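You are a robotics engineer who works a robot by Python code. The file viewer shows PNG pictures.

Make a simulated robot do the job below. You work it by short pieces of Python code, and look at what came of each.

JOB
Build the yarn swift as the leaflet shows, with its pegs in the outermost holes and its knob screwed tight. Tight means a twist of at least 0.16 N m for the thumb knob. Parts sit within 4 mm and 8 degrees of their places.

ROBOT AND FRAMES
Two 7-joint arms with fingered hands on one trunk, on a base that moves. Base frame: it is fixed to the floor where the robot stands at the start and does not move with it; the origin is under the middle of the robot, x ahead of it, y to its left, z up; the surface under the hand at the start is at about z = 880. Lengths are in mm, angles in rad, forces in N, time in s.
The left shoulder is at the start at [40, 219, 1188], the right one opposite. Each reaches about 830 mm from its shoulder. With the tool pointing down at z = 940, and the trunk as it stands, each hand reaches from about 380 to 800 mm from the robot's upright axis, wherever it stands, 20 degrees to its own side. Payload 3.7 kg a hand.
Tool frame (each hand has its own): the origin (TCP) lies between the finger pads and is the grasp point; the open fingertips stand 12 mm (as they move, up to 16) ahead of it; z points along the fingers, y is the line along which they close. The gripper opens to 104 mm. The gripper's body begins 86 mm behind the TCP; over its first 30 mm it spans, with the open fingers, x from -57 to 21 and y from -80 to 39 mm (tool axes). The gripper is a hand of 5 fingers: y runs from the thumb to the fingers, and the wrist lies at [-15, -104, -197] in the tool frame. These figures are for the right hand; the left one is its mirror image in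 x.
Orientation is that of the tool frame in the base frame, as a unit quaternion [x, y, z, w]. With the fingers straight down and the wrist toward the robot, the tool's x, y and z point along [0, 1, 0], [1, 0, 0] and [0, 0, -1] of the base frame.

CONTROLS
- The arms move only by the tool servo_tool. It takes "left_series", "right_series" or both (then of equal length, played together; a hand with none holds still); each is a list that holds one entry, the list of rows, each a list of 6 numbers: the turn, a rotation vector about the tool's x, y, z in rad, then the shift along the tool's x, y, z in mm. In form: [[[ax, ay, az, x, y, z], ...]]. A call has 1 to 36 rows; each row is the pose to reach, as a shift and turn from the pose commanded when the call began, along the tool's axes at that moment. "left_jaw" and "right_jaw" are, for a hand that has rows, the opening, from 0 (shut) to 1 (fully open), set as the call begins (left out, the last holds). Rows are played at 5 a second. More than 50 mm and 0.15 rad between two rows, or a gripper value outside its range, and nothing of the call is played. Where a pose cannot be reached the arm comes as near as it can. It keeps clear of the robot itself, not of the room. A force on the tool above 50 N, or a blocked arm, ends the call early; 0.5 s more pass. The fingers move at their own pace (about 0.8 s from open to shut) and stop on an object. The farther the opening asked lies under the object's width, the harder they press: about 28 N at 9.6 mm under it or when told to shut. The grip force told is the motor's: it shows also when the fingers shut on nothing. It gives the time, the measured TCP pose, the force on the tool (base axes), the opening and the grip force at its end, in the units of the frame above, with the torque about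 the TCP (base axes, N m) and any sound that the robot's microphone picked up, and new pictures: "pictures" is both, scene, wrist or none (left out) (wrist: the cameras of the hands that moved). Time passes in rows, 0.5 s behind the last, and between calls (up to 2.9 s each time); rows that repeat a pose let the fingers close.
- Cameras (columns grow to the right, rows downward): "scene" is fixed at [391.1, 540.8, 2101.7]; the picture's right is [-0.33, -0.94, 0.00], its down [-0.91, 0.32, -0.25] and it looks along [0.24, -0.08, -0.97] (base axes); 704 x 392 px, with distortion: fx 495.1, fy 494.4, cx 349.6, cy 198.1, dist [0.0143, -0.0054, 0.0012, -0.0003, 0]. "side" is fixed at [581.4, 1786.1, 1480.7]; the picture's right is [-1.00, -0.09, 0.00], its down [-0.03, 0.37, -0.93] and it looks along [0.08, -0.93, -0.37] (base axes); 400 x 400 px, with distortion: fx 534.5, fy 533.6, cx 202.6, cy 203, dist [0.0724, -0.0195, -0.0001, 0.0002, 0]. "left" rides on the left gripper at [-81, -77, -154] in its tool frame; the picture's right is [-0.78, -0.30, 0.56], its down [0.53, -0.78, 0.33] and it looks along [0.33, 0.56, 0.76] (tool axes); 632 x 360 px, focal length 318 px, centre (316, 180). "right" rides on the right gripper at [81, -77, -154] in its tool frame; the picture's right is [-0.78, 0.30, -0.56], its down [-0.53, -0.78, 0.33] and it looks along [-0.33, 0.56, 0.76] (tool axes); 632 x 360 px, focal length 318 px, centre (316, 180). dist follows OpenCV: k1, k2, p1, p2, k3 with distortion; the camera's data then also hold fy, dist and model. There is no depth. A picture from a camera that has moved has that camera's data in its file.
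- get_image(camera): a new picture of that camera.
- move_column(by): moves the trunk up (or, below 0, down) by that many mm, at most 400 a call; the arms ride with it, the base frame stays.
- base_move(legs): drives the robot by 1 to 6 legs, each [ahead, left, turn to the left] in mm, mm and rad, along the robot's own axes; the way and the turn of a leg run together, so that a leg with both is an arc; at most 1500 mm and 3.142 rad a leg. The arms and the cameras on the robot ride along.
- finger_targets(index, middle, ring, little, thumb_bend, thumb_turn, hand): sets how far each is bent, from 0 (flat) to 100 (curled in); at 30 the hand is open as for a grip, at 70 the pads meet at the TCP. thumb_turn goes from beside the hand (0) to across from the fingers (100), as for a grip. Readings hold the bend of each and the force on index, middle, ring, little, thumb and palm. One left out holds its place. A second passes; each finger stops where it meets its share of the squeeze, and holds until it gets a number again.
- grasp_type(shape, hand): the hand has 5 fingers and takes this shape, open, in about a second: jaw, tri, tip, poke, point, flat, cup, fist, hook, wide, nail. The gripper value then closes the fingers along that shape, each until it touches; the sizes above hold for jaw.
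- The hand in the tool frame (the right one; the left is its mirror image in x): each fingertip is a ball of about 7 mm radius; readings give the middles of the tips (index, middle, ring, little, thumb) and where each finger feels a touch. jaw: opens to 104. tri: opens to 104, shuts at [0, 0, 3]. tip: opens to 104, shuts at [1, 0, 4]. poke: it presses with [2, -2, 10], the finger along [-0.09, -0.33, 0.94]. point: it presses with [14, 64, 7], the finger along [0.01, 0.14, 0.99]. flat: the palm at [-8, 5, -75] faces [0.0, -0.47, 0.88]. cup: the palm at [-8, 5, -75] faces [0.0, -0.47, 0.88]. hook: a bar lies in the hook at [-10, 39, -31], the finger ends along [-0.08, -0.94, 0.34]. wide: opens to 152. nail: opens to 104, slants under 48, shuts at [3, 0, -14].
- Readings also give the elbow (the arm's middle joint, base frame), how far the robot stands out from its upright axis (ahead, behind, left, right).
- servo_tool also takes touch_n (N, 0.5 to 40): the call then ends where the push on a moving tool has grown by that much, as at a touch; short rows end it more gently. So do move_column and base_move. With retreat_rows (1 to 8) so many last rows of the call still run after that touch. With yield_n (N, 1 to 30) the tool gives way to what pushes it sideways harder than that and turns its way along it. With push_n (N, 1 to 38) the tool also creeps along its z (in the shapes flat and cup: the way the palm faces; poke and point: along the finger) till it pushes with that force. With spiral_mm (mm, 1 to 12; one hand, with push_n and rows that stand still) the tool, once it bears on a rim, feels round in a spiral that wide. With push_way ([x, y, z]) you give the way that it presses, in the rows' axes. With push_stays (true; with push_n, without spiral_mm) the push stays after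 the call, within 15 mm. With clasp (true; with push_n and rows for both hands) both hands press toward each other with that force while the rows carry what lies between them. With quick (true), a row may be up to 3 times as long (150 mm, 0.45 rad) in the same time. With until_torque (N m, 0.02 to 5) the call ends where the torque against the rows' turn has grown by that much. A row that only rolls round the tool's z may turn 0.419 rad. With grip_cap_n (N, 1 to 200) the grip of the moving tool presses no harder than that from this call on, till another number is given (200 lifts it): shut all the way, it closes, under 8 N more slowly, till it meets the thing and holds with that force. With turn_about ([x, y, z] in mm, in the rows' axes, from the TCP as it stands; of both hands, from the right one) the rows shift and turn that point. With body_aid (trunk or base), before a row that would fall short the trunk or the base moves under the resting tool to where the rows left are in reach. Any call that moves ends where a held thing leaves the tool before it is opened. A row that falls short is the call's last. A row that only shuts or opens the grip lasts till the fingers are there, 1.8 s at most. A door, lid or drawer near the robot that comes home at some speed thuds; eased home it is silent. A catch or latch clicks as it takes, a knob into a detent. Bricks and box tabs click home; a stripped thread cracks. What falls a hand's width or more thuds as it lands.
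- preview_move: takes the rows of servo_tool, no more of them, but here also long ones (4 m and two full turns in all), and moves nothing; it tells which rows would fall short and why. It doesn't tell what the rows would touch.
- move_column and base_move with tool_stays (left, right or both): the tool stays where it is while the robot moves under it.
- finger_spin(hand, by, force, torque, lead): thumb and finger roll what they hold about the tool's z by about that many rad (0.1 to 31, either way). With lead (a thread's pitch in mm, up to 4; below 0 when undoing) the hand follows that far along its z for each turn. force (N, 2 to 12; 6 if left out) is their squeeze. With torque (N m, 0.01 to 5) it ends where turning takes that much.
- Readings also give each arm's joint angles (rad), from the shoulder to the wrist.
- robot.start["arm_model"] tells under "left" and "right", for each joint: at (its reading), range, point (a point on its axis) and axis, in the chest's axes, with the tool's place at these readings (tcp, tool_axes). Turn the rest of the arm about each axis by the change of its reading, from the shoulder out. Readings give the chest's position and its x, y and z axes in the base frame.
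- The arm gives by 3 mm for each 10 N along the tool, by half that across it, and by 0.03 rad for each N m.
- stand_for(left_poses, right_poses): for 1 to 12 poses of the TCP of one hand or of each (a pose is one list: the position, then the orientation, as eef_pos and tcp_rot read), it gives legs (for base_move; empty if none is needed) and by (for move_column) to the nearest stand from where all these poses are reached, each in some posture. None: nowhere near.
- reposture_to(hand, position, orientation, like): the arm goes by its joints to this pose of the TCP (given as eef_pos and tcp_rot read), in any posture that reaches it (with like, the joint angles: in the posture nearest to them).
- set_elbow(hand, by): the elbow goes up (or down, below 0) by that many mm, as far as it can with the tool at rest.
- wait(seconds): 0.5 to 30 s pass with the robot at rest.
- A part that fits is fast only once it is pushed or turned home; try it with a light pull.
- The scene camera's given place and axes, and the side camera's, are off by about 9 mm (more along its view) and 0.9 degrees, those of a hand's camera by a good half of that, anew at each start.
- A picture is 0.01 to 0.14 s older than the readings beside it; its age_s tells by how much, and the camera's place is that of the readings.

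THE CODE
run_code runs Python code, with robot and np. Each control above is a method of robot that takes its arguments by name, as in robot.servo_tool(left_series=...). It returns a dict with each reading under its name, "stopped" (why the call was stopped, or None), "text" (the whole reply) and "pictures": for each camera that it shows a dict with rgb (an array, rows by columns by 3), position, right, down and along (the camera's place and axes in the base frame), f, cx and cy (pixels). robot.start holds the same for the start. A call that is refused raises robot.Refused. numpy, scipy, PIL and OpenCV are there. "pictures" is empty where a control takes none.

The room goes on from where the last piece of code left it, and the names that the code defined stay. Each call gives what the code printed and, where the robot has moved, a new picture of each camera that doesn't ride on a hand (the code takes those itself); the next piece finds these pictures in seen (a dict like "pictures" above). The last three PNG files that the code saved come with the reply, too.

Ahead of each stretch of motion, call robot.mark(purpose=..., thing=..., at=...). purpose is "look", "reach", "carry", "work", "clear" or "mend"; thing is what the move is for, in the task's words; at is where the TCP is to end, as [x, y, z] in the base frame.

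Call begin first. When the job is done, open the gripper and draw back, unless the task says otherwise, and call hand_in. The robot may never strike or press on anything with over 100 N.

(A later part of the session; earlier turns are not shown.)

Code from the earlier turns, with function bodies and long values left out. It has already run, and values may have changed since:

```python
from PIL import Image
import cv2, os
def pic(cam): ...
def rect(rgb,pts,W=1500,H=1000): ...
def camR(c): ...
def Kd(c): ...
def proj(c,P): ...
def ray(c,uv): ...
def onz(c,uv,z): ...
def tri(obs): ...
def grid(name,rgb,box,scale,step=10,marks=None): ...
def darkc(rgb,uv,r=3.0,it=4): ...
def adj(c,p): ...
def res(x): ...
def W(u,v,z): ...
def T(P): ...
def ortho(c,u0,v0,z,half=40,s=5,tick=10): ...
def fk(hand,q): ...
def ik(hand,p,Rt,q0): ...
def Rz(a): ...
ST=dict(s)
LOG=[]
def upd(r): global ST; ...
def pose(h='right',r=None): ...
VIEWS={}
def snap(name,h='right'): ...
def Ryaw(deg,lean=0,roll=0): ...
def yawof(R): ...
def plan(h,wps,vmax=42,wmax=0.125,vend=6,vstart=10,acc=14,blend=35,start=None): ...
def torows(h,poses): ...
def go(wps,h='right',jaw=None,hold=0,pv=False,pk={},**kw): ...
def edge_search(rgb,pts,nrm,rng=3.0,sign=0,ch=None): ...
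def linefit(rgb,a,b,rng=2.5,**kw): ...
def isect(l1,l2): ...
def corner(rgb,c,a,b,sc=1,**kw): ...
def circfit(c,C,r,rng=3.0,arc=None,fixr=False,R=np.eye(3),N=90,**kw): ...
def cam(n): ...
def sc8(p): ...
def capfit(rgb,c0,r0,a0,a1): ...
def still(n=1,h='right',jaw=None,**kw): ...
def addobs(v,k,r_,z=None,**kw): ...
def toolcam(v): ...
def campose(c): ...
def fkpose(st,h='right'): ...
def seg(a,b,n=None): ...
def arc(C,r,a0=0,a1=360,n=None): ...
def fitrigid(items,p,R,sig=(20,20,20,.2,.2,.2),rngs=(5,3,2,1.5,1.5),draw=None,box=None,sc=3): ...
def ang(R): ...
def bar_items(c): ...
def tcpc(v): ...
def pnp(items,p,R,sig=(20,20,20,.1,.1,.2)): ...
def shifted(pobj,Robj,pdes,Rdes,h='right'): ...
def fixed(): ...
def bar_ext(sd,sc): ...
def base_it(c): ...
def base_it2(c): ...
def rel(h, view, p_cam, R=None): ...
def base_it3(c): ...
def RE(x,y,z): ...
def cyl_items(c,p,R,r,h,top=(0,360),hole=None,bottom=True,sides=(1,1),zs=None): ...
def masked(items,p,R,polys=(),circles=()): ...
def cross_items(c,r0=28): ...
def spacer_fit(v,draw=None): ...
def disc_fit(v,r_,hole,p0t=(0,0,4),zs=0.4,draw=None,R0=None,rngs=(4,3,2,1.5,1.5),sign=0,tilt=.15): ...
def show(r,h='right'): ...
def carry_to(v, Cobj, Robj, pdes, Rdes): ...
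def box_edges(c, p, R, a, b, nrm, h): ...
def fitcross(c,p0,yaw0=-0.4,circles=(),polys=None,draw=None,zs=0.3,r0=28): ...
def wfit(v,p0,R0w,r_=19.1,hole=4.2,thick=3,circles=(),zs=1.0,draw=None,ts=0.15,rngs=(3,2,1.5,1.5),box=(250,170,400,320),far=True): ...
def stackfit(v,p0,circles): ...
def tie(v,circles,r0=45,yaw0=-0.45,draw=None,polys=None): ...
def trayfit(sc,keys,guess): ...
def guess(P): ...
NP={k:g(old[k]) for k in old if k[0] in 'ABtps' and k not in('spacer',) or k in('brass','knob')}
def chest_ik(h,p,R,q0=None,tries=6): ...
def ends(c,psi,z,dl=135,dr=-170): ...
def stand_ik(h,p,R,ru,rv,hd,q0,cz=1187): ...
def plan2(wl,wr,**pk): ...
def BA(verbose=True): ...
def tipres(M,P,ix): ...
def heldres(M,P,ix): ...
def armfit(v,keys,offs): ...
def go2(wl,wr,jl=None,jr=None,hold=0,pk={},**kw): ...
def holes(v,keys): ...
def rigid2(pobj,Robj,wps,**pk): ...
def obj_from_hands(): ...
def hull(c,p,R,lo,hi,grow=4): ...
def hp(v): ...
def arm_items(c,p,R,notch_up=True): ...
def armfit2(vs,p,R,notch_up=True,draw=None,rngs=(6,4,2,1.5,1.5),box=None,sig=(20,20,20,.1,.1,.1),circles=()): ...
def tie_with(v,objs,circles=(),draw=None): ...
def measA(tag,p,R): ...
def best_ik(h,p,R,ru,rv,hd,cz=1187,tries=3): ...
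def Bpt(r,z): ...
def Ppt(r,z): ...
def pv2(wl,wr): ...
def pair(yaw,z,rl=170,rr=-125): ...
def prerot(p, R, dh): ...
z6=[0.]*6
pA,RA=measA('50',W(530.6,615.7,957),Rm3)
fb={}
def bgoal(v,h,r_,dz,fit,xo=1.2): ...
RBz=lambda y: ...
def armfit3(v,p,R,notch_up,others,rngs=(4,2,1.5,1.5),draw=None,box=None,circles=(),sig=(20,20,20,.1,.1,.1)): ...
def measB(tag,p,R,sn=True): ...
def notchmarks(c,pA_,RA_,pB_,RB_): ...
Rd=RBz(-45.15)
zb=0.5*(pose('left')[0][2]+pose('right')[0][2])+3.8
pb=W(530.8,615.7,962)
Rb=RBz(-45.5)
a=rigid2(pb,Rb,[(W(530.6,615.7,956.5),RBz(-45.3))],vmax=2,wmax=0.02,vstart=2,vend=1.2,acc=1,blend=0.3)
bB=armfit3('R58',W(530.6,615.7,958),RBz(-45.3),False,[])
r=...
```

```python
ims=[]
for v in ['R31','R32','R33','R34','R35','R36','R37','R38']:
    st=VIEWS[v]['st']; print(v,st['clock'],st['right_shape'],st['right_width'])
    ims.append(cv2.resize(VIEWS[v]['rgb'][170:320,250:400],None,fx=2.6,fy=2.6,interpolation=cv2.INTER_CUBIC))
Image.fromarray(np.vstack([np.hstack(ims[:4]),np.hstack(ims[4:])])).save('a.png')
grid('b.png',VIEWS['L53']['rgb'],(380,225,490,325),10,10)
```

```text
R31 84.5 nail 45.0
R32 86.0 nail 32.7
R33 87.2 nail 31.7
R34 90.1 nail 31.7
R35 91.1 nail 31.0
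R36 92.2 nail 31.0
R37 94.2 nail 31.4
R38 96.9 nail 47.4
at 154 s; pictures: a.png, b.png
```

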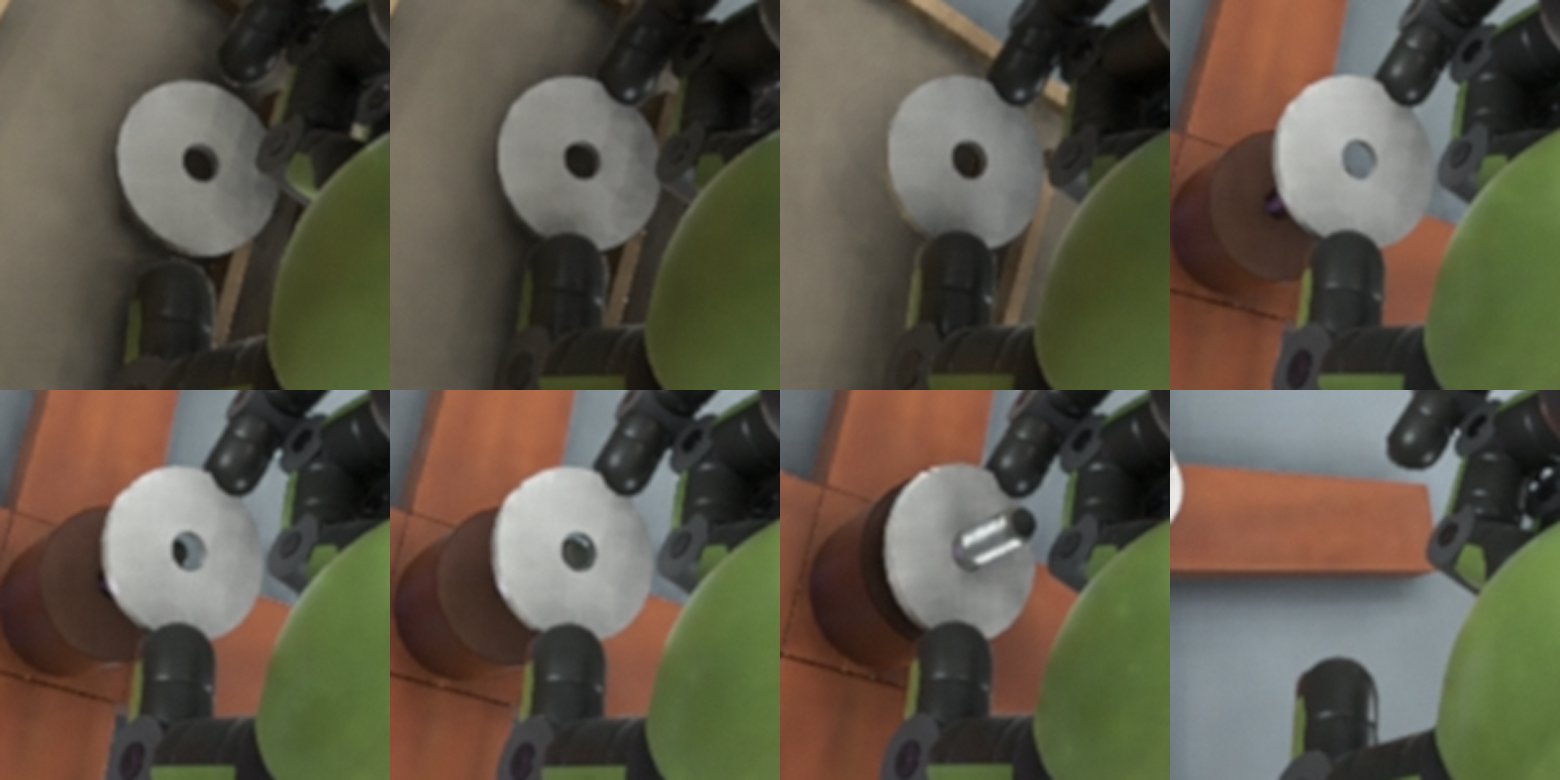

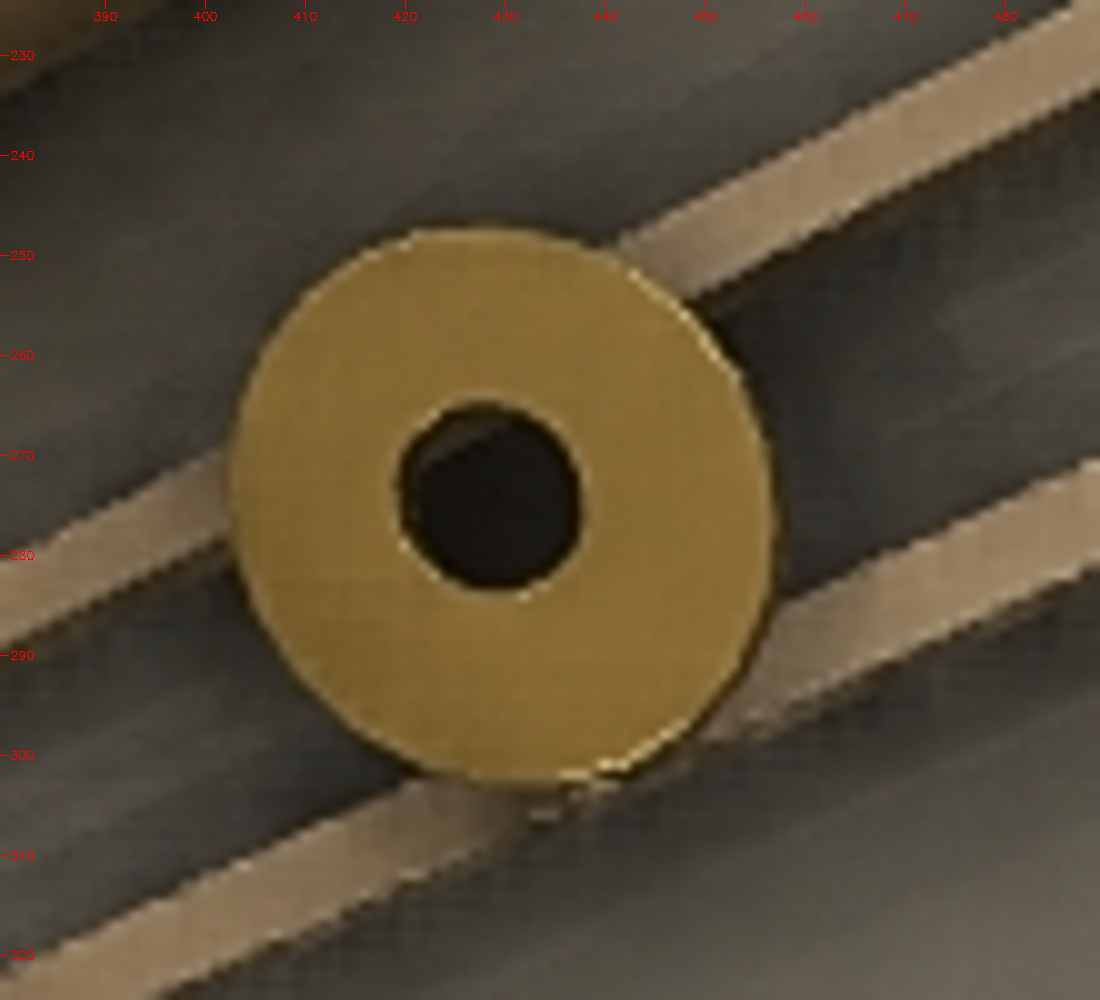

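```python
for v in ('L52','L53'):
    c=dict(cam(v)); pB_=fb[v][0]; c['position']=c['position']+(W(693.5,171.2,904.3)-pB_)
    C,rr_,e,n=circfit(c,NP['brass'],13,rng=8); C,rr_,e,n=circfit(c,C,rr_,rng=2); Ch,rh,e2,n2=circfit(c,C,4.3,rng=2)
    print(v,'brass',T(C),rr_,e,'hole',T(Ch),rh)
    C,rr_,e,n=circfit(c,NP['t1'],22,rng=8,arc=[(0,360)]); Ch,rh,e2,n2=circfit(c,C,5.3,rng=2); print(' t1',T(C),rr_,e,T(Ch),rh)
    for vv in (330,310,262,245):
        us=np.arange(622,662,0.1); P=np.array([W(u,vv,895.4) for u in us]); q=proj(c,P)
        from scipy.ndimage import map_coordinates
        g=map_coordinates(c['rgb'][...,0].astype(float),[q[:,1],q[:,0]],order=1); thr=(g.max()+np.median(g))/2
        i=np.where(np.diff((g>thr).astype(int))!=0)[0]; print('  rails at v',vv,us[i].round(1))
```

```text
L52 brass [641.66 286.8  898.4 ] 12.98625154072582 0.1348239161589802 hole [641.66 286.81 898.4 ] 4.390177005902412
 t1 [641.47 210.21 900.16] 21.895080584869895 0.11245501375748203 [641.45 210.15 900.16] 5.396475375864518
  rails at v 330 [627.3 631.  645.3 648.9]
  rails at v 310 [627.7 631.5 645.8 649.4]
  rails at v 262 [629.  632.8 647.  650.8]
  rails at v 245 [629.5 633.2 647.5 651.3]
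L53 brass [641.92 286.8  898.4 ] 12.993662754620832 0.16957450506595942 hole [641.93 286.83 898.4 ] 4.406736419527187
 t1 [641.67 210.1  900.16] 21.90524083607159 0.10935274338252737 [641.61 210.05 900.16] 5.410541387752039
  rails at v 330 [627.5 631.4 645.6 649.4]
  rails at v 310 [628.  631.8 646.2 649.7]
  rails at v 262 [629.2 633.  647.4 651.1]
  rails at v 245 [629.8 633.5 647.8 651.4]
at 154 s; pictures: none, as the robot has not moved
```

```python
pr,Rr=pose('right')
robot.mark(purpose="clear",thing="arm B",at=[float(x) for x in pr+[0,0,42]])
up=[z6,z6]+[[0,0,0,0,0,-d] for d in (8,24,42)]
r=upd(robot.servo_tool(left_series=[up],right_series=[up],left_jaw=0.42,right_jaw=0.42)); show(r,'left'); show(r,'right')
snap('L59','left'); snap('R59')
pB,RB=W(530.4,615.6,958),RBz(-45.2)
for v in ('L59','R59'):
    tie_with(v,[(pB,RB),(pA,RA)]); bB=armfit3(v,pB,RB,False,[])
BR=W(641.8,286.8,898.4)
gR=W(642.6,286.8,904)
robot.mark(purpose="reach",thing="brass washer",at=[float(x) for x in W(642.6,286.8,886)])
r=upd(robot.grasp_type(shape='nail',hand='right'))
wr=[(W(520,440,1012),Ryaw(10)),(W(642,296,1005),Ryaw(88)),(gR+[0,0,30],Ryaw(91.5)),(gR,None)]
pl,Rl=pose('left')
wl=[(W(545,752,1000),Ryaw(-50)),(W(530,752,945),Ryaw(-50))]
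rl,rr=plan2(wl,wr,wmax=0.14,vmax=46); t=robot.preview_move(left_series=[rl],right_series=[rr])['text']; print(len(rl),t[:300])
Image.fromarray(np.vstack([VIEWS['L59']['rgb'],VIEWS['R59']['rgb']])).resize((1264,1440),Image.LANCZOS).save('a.png')
```

```text
t=156.3 left uvz=[649.63 731.92 996.  ] yaw=-44.8 tilt=[-0.32 -0.56] F=[0.3, 0.4, 1.0] M=[-0.02, 0.01, 0.01] w=44.3 ff=[0.0, 0.1, 0.1, 0.0, 0.0, 0.0] stop=
t=156.3 right uvz=[444.04 528.66 999.6 ] yaw=-44.9 tilt=[-0.25  0.05] F=[0.5, 0.4, 0.3] M=[0.0, -0.02, 0.02] w=44.8 ff=[0.0, 0.0, 0.0, 0.0, 0.0, 0.1] stop=
cross [529.22 615.98 900.11] [ 0.   -0.01 -0.43] [0.04 0.14 0.24] [0.3, 0.3, -0.46, 0.51, -0.01, -0.02, -0.01]
L59 shift [1.18 0.02 1.89]
L59 B [530.64 614.86 957.05] yaw,y,x [-45.38  -0.     0.25] [0.06 0.11 0.25] [-0.0, 0.07, 0.04, 0.01, -0.04, -0.01, -0.07, -0.01]
cross [527.68 615.45 901.53] [-0.02  0.01 -0.42] [0.09 0.06 0.21] [0.21, -0.1, -0.36, -0.06, 0.15, 0.02, -0.22, 0.1]
R59 shift [2.72 0.55 0.47]
R59 B [530.05 614.99 958.32] yaw,y,x [-45.39   0.03   0.2 ] [0.1  0.1  0.29] [0.02, 0.11, 0.05, 0.02, 0.03, -0.08, -0.23, -0.17, 0.42]
22 every row is in reach
left fingertips at the last pose, as now bent (base frame): [[704.0, 569.0, 942.0], [720.0, 576.0, 942.0], [719.0, 616.0, 1001.0], [729.0, 621.0, 1008.0], [687.0, 626.0, 943.0]]
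right fingertips at the last pose, as now bent (base frame): [[704.0, 175.0, 900.0], [699.0, 112.0,
at 158 s; pictures: scene, side, a.png
```

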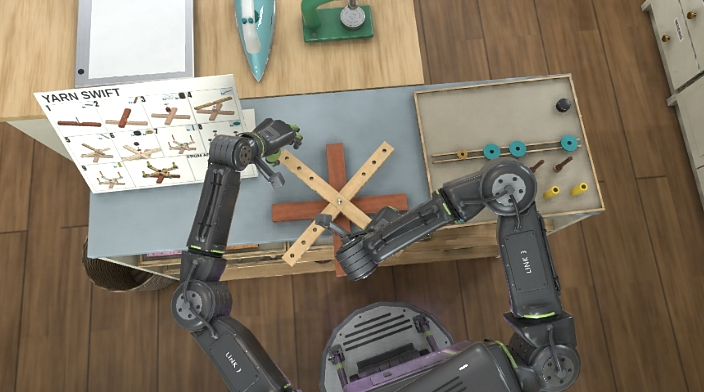

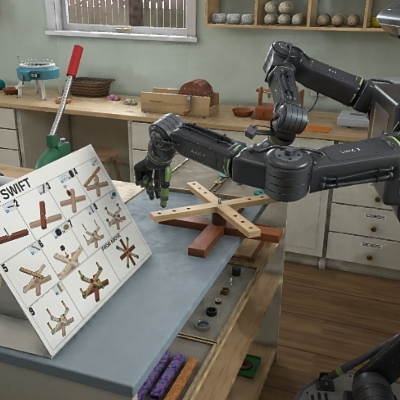

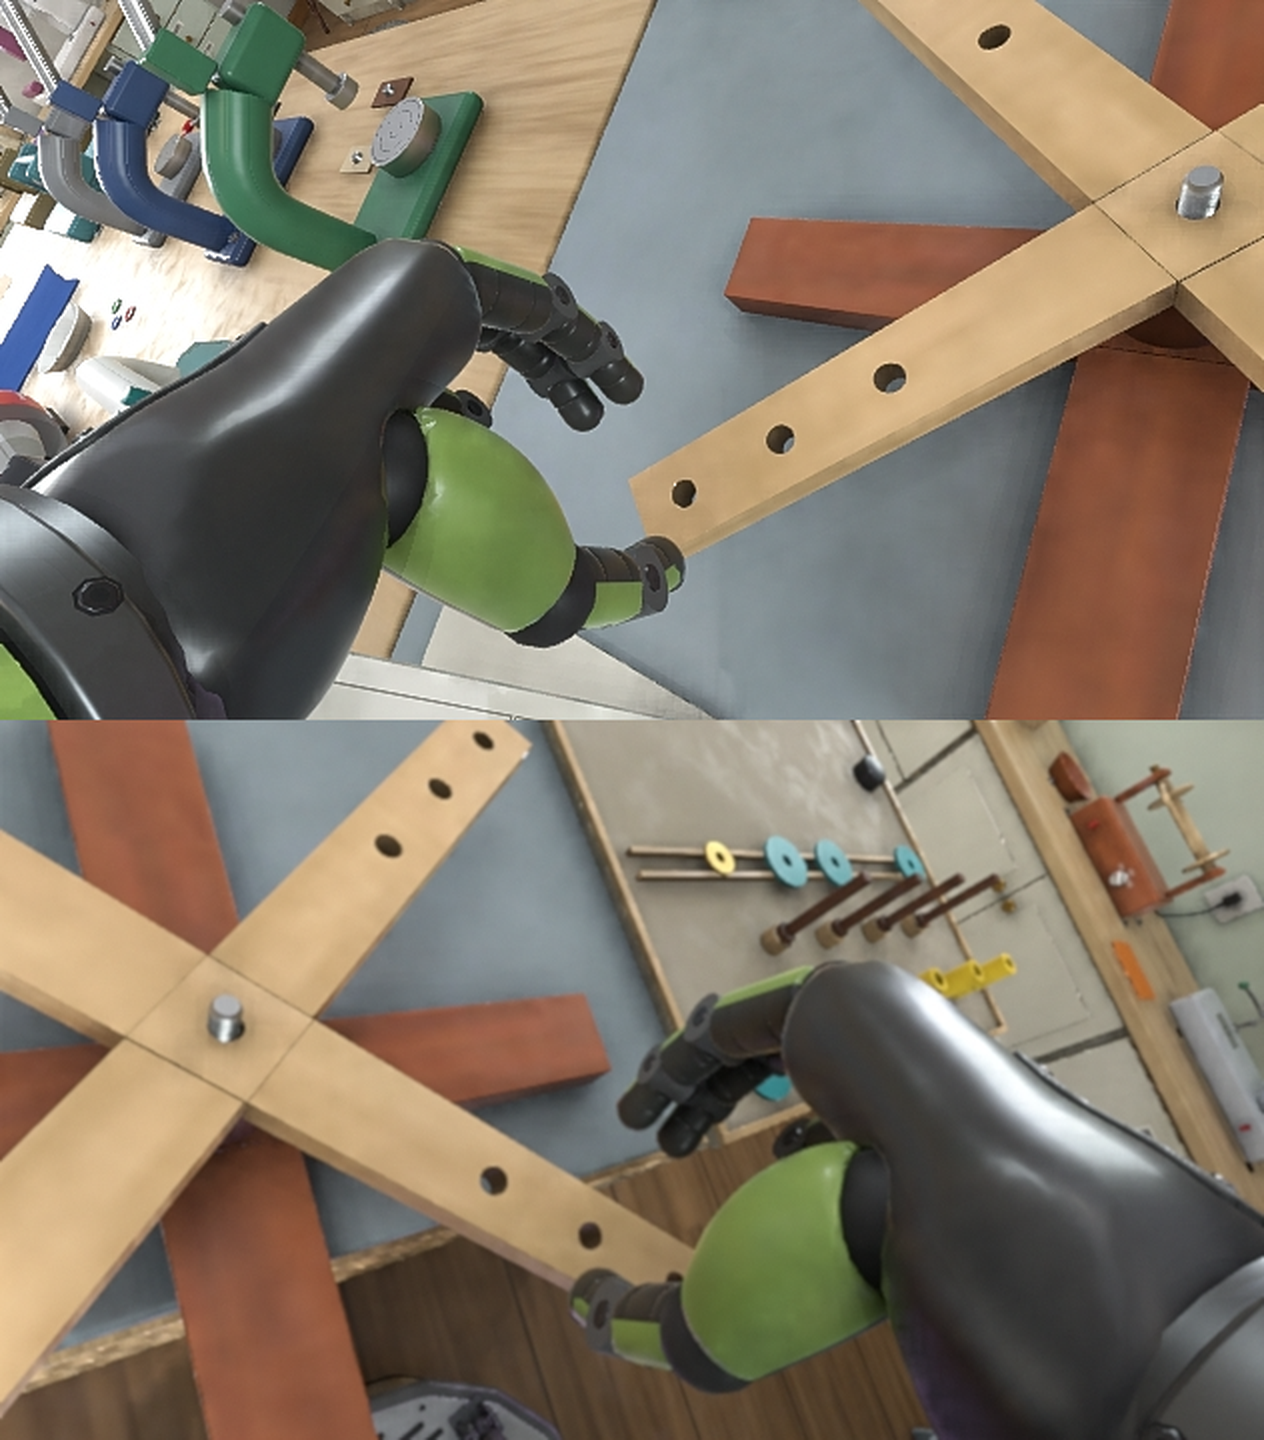

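```python
pA,RA=W(530.4,615.0,957.8),RBz(44.65); pB,RB=W(530.4,615.0,957.8),RBz(-45.38)
wl=[(W(545,745,1000),Ryaw(-50)),(W(530,745,950),Ryaw(-50))]
r=go2(wl,wr,jl=0.0,jr=0.32,pk=dict(wmax=0.14,vmax=46))
snap('L60','left'); snap('R60')
print(ST['right_fingertips'])
Image.fromarray(np.vstack([VIEWS['L60']['rgb'],VIEWS['R60']['rgb']])).resize((1264,1440),Image.LANCZOS).save('a.png')
```

```text
t=165.2 left uvz=[531.88 745.04 951.2 ] yaw=-49.7 tilt=[-0.08  0.34] F=[0.6, 0.0, -0.4] M=[0.0, 0.01, 0.0] w=0.0 ff=[0.0, 0.0, 0.0, 0.0, 0.0, 0.0] stop=
t=165.2 right uvz=[640.01 285.93 901.9 ] yaw=91.5 tilt=[-0.15 -0.33] F=[-0.4, 0.7, -0.4] M=[-0.02, 0.01, 0.0] w=32.5 ff=[0.1, 0.1, 0.0, 0.1, 0.0, 0.1] stop=
[[2.1, 23.9, -12.7], [-9.4, -4.4, -46.6], [-24.5, -6.8, -54.9], [-35.9, -9.3, -62.0], [2.1, -25.6, -15.5]]
at 165 s; pictures: scene, side, a.png
```

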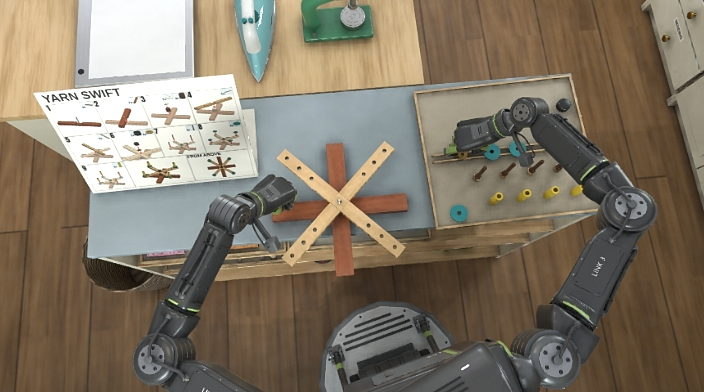

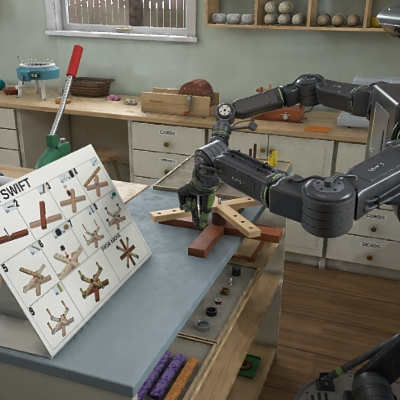

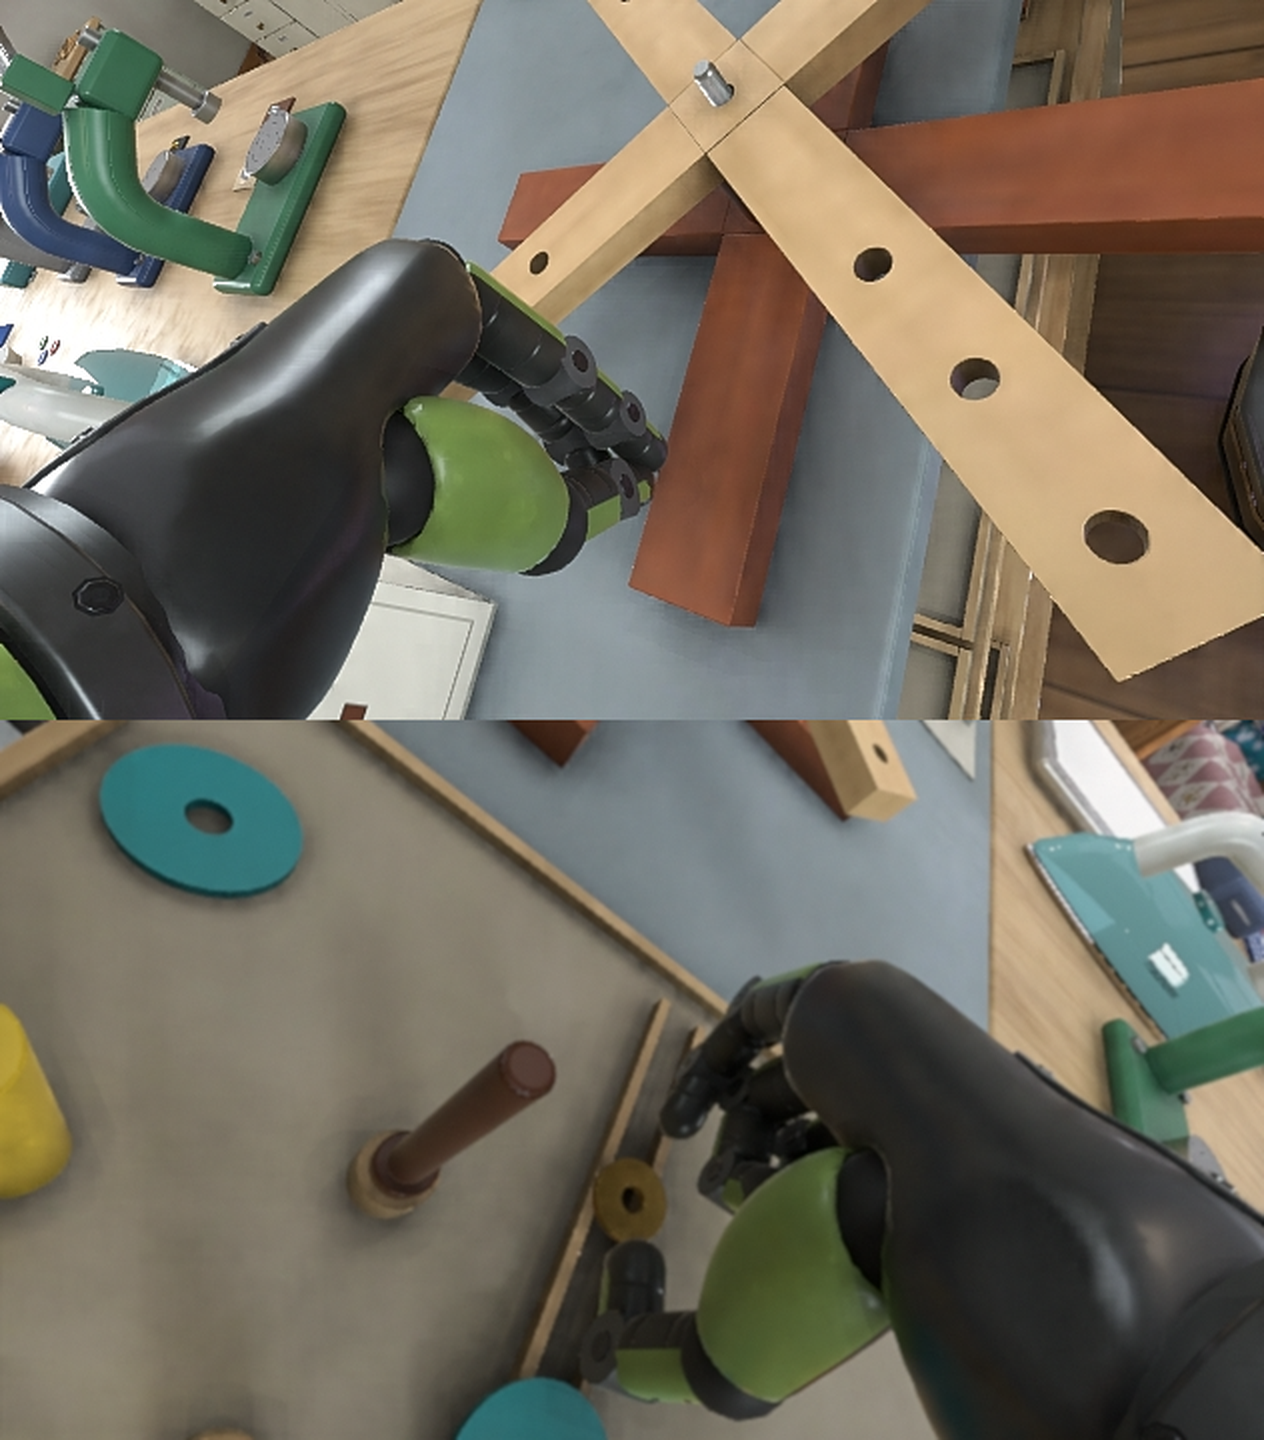

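```python
v='R60'; c=cam(v); tcv,Rv=tcpc(v); print(T(tcv),T(VIEWS[v]['tcp']))
C,rr_,e,n=circfit(c,BR,13,rng=5,fixr=True); C,rr_,e,n=circfit(c,C,13,rng=1.5); Ch,rh,e2,n2=circfit(c,C,4.4,rng=2)
print(T(C),rr_,e,T(Ch),rh,'tool',Rv.T@(C-tcv),Rv.T@(Ch-tcv))
Ct,rt,e,n=circfit(c,NP['t4'],22,rng=6,arc=[(0,360)]); print('t4',T(Ct),rt,e)
Cp,rp,e,n=circfit(c,NP['p1'],5,rng=8); print('p1',T(Cp),rp,e)
tips=np.array(ST['right_fingertips'])@Rv.T+tcv
mk=np.vstack([proj(c,C+arc((0,0,0),13,n=24)[0]),proj(c,C+arc((0,0,-3),13,n=24)[0]),proj(c,tips)])
grid('a.png',c['rgb'],(270,180,380,300),9,10,marks=mk)
grid('b.png',c['rgb'],(160,150,290,260),8,10)
```

```text
[640.96 285.98 902.23] [640.01 285.93 901.9 ]
[642.3  286.54 898.4 ] 12.816025573903966 0.18560507899115902 [642.64 286.28 898.4 ] 4.028099371698265 tool [-1.34  0.51  3.84] [-1.67  0.25  3.84]
t4 [490.77 315.54 892.69] 21.798867499366843 0.08248248010212167
p1 [578.63 257.34 973.96] 4.758803395699293 0.11256715029669909
at 165 s; pictures: a.png, b.png
```

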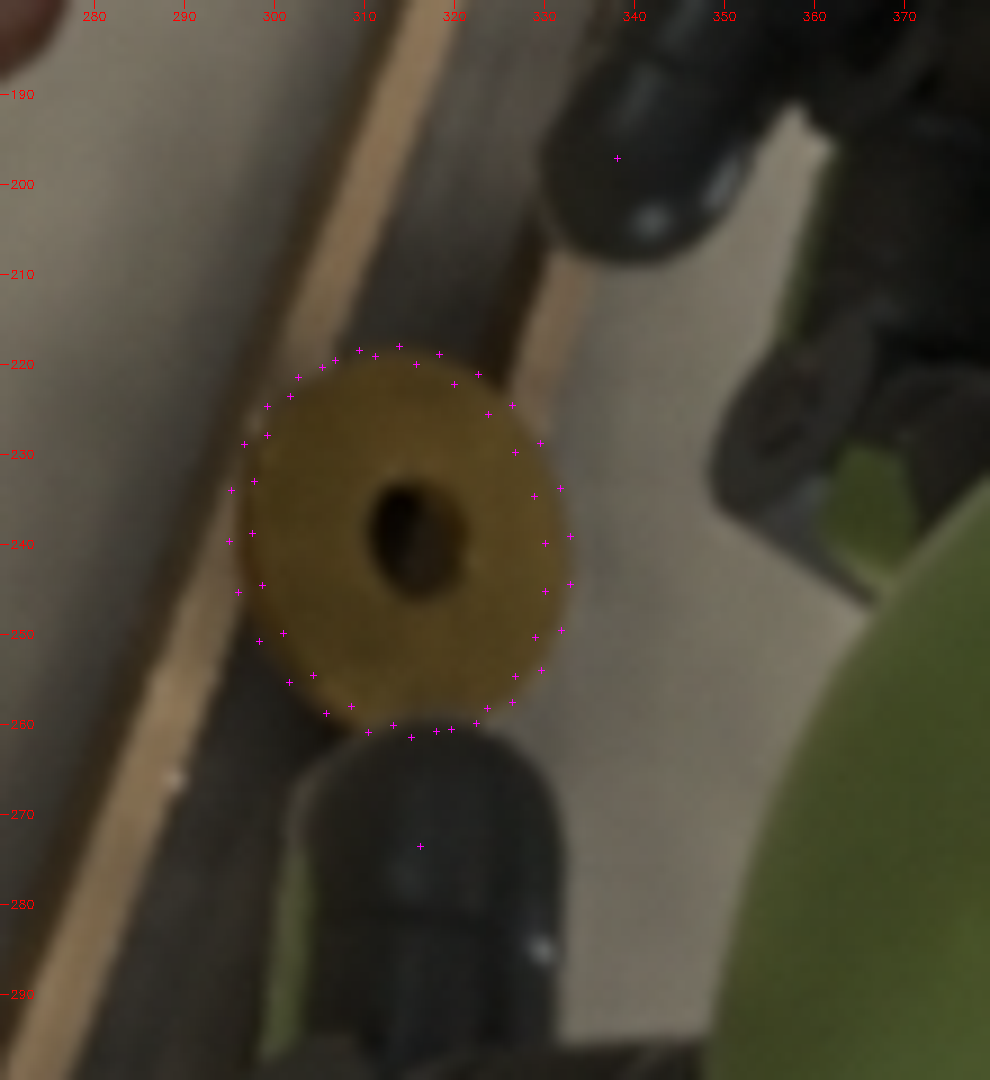

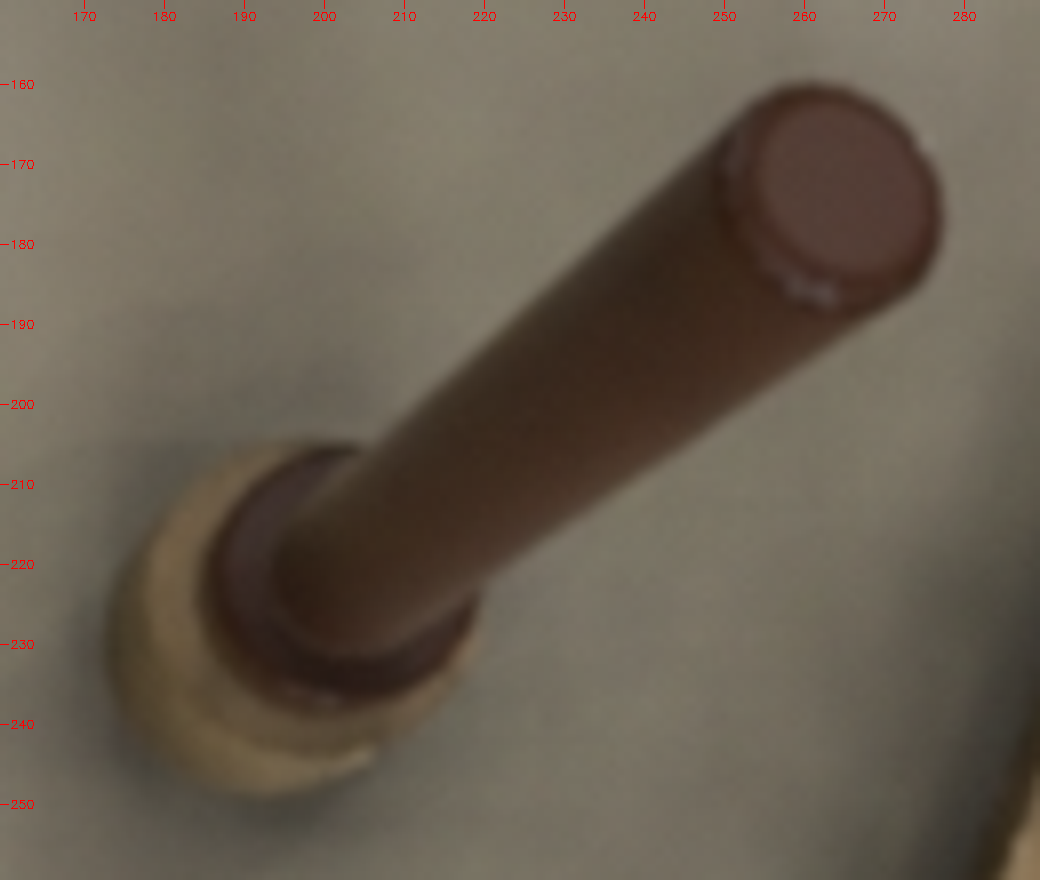

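```python
rows=[[0,0,0,-1.6,0.7,4],[0,0,0,-2.7,1.1,8],[0,0,0,-2.7,1.1,11.5],[0,0,0,-2.7,1.1,14],[0,0,0,-2.7,1.1,16],[0,0,0,-2.7,1.1,17.5],[0,0,0,-2.7,1.1,18.7]]
r=upd(robot.servo_tool(right_series=[rows],touch_n=2)); show(r); print(ST['right_fingertips'])
v='R61'; snap(v); c=cam(v); tcv,Rv=tcpc(v); print(T(tcv))
C,rr_,e,n=circfit(c,BR,13,rng=4,fixr=True); Ch,rh,e2,n2=circfit(c,C,4.1,rng=2)
print(T(C),T(Ch),rh,'tool',Rv.T@(C-tcv),Rv.T@(Ch-tcv))
tips=np.array(ST['right_fingertips'])@Rv.T+tcv
grid('a.png',c['rgb'],(270,180,380,300),9,10,marks=np.vstack([proj(c,C+arc((0,0,0),13,n=24)[0]),proj(c,tips)]))
```

```text
t=167.0 right uvz=[643.36 286.16 887.5 ] yaw=91.5 tilt=[-0.15 -0.33] F=[0.3, 0.5, 0.4] M=[0.02, -0.01, 0.0] w=33.0 ff=[1.0, 0.0, 0.0, 0.0, 0.1, 0.0] stop=stopped in row 7 (right hand): the force on the tool changed by as much as 
    right_touch: [[-1.8, 19.0, -6.1], -, -, -, -]
[[2.1, 23.3, -14.2], [-9.4, -4.4, -46.6], [-24.5, -6.8, -54.9], [-35.9, -9.3, -62.0], [2.1, -25.6, -15.5]]
[644.74 286.71 887.35]
[642.73 286.63 898.4 ] [643.32 286.53 898.4 ] 4.056840702625207 tool [  1.97  -0.02 -11.06] [  1.38  -0.14 -11.05]
at 167 s; pictures: scene, side, a.png
```

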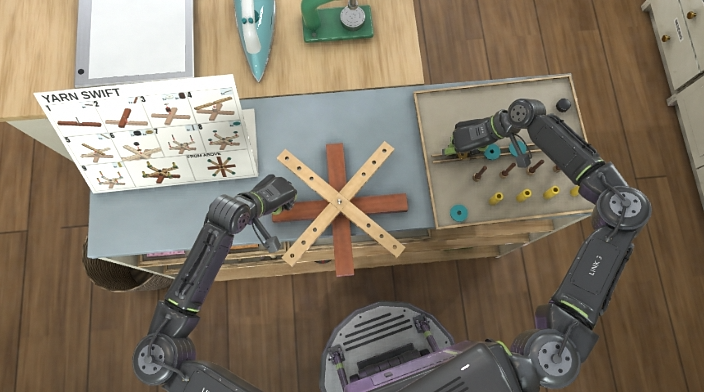

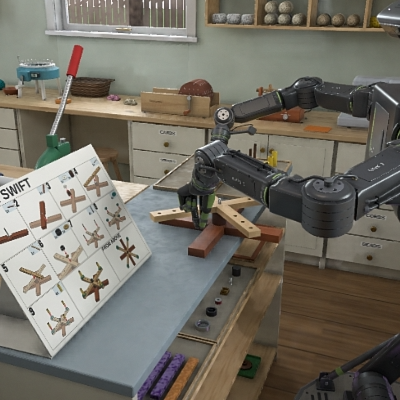

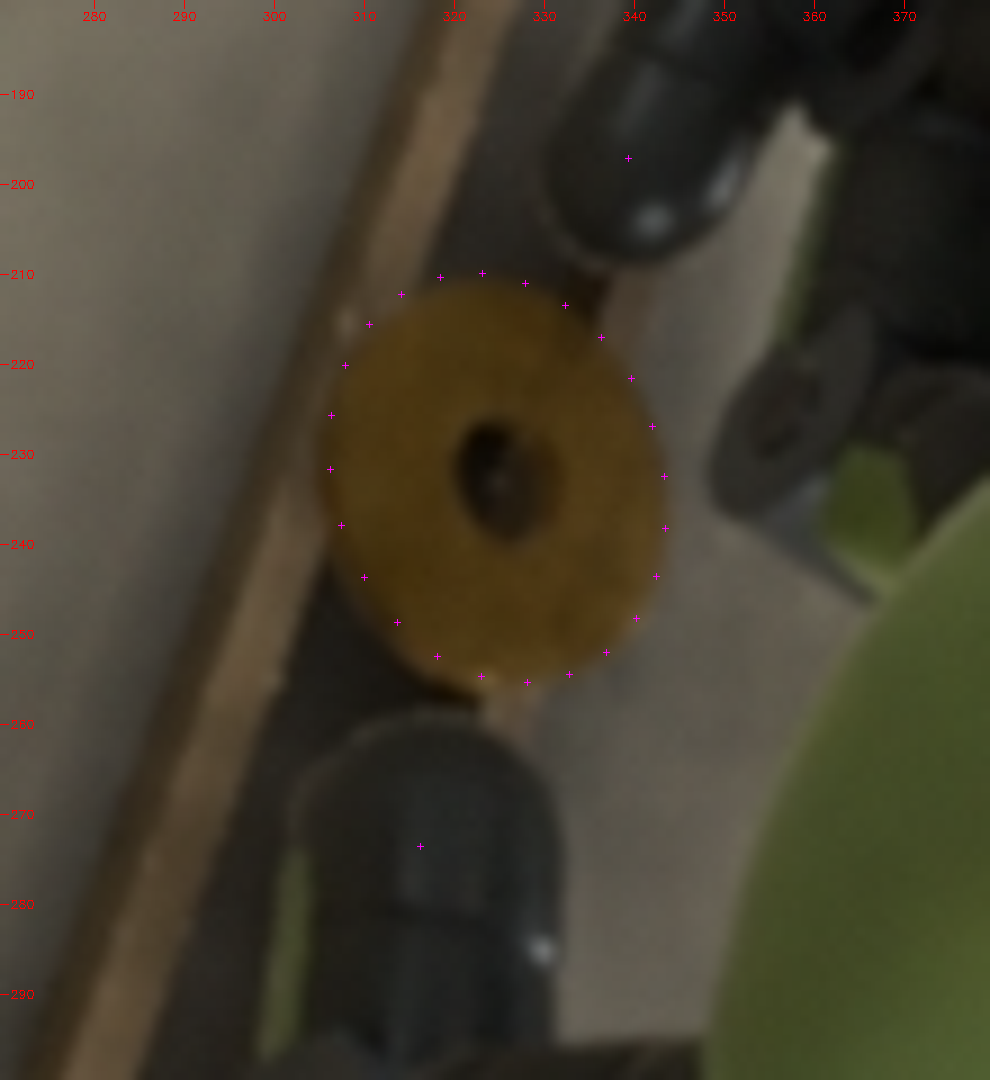

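```python
r=upd(robot.servo_tool(right_series=[[z6]*2],right_jaw=0,grip_cap_n=5,push_n=2.5)); show(r); print(ST['right_fingertips'])
v='R62'; snap(v); c=cam(v); tcv,Rv=tcpc(v); print(T(tcv))
tips=np.array(ST['right_fingertips'])@Rv.T+tcv
grid('a.png',c['rgb'],(270,180,380,300),9,10,marks=proj(c,tips))
```

```text
t=168.9 right uvz=[643.26 285.31 887.8 ] yaw=91.5 tilt=[-0.27 -0.32] F=[0.22, -0.3, 3.14] M=[0.03, -0.01, -0.01] w=20.2 ff=[6.6, 0.0, 0.0, 0.1, 6.6, 0.0] stop=
    right_touch: [[2.2, 12.0, -8.4], -, -, -, [3.0, -14.3, -9.4]]
[[2.9, 17.3, -13.0], [-8.9, -3.5, -56.2], [-25.2, -6.9, -62.4], [-35.4, -6.7, -68.1], [3.0, -19.3, -14.7]]
[644.72 286.28 889.42]
at 169 s; pictures: scene, side, a.png
```

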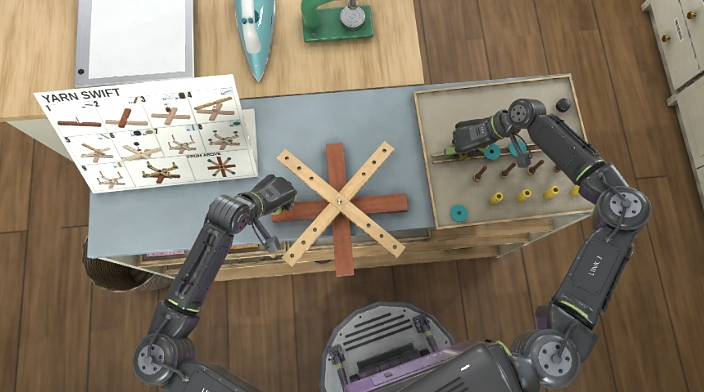

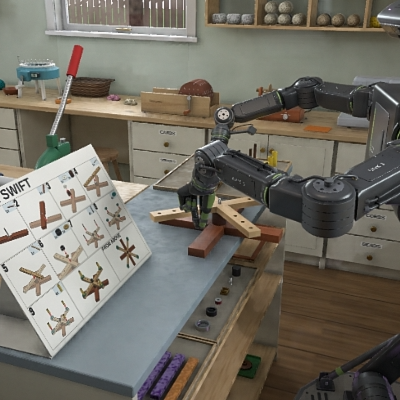

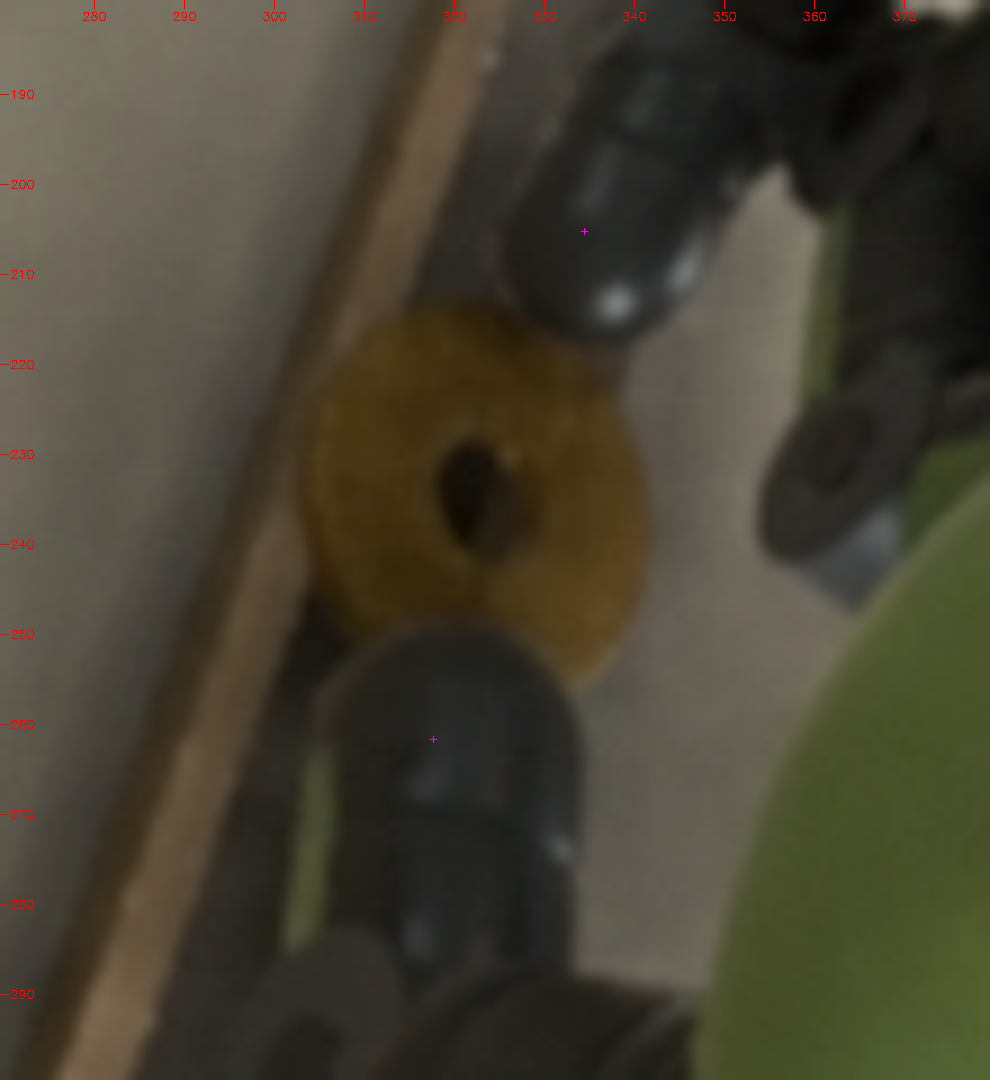

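```python
robot.mark(purpose="carry",thing="brass washer onto the bolt",at=[float(x) for x in W(530.4,616,953)])
r=upd(robot.servo_tool(right_series=[[[0,0,0,0,0,-d] for d in (6,14,22,30)]])); show(r); print(ST['right_fingertips'])
v='R63'; snap(v); c=cam(v); tcv,Rv=tcpc(v)
Cw,Rw=wfit(v,tcv+Rv@[2,-1,-10.5],np.eye(3),r_=12.9,hole=4.3,thick=3,draw='a.png',box=(270,180,380,300))
```

```text
t=170.6 right uvz=[644.52 286.87 915.5 ] yaw=91.5 tilt=[-0.15 -0.33] F=[-0.2, -0.2, 0.2] M=[-0.01, -0.03, 0.01] w=19.3 ff=[5.0, 0.1, 0.0, 0.0, 4.9, 0.1] stop=
    right_touch: [[2.5, 13.4, -7.5], -, -, -, [2.8, -12.2, -7.8]]
[[2.9, 17.3, -13.0], [-8.6, -2.7, -58.0], [-25.2, -6.3, -64.2], [-35.9, -5.9, -68.7], [3.0, -19.3, -14.7]]
R63 [642.41 286.79 925.35] [-0.57  2.02 14.24] [0.5  0.33 0.79 1.06 0.84] [-0.42, -0.06, 0.17] tool [ 1.43 -1.13 -8.66]
at 171 s; pictures: scene, side, a.png
```

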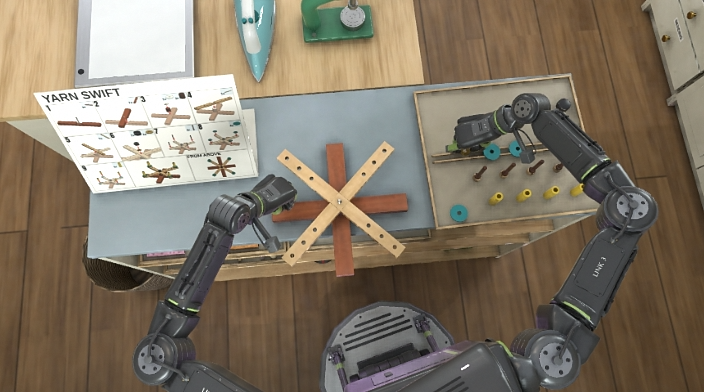

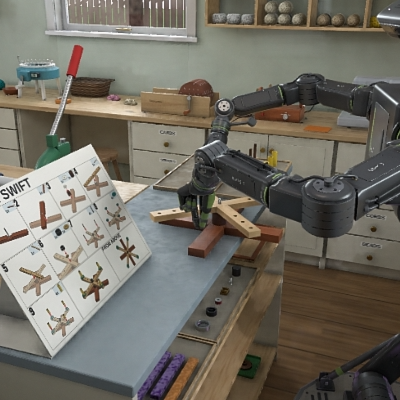

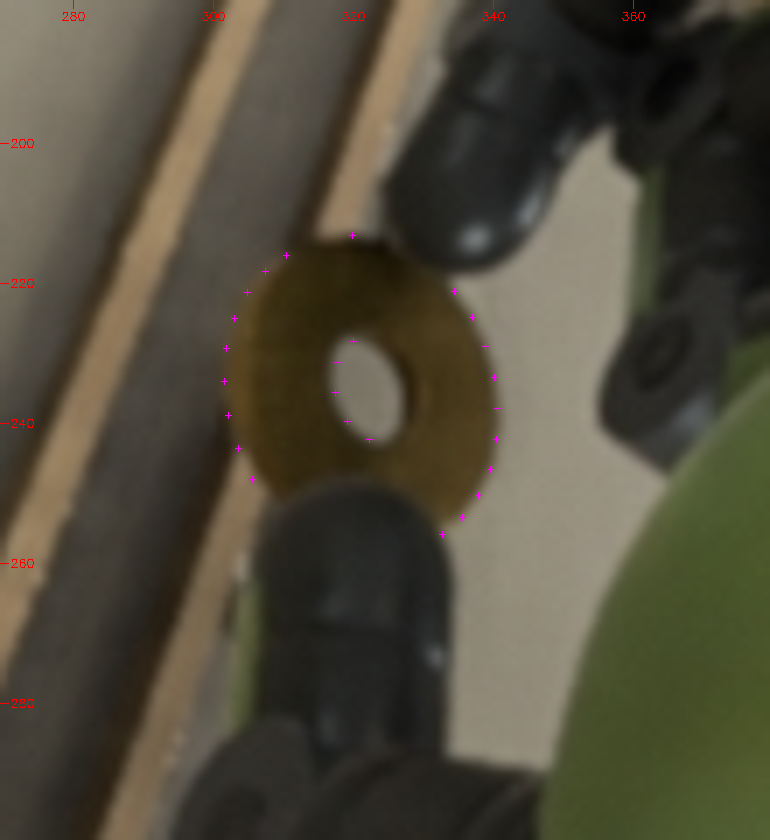

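```python
pr,Rr=pose('right')
Rd=Ryaw(80); hov=W(530.4,615.9,979.5)-Rd@np.array([1.4,-1.1,-5.7])
wr=[(W(640,300,992),None),(W(545,575,992),Ryaw(81)),(hov,Rd)]
r=go(wr,pk=dict(vmax=38,vstart=9,acc=10,vend=5))
print(ST['right_fingertips'])
snap('L64','left'); snap('R64')
Image.fromarray(np.vstack([VIEWS['L64']['rgb'],VIEWS['R64']['rgb']])).resize((1264,1440),Image.LANCZOS).save('a.png')
```

```text
t=174.6 right uvz=[530.47 614.48 975.9 ] yaw=79.9 tilt=[0.16 0.2 ] F=[-0.4, -0.2, -0.2] M=[-0.02, 0.02, 0.01] w=19.7 ff=[5.5, 0.0, 0.0, 0.0, 5.5, 0.1] stop=
    right_touch: [[2.8, 12.2, -7.9], -, -, -, [1.5, -14.8, -8.3]]
[[2.9, 17.0, -14.4], [-8.6, -2.7, -58.0], [-25.7, -5.1, -63.7], [-36.5, -6.4, -70.5], [2.7, -18.6, -13.7]]
at 175 s; pictures: scene, side, a.png
```

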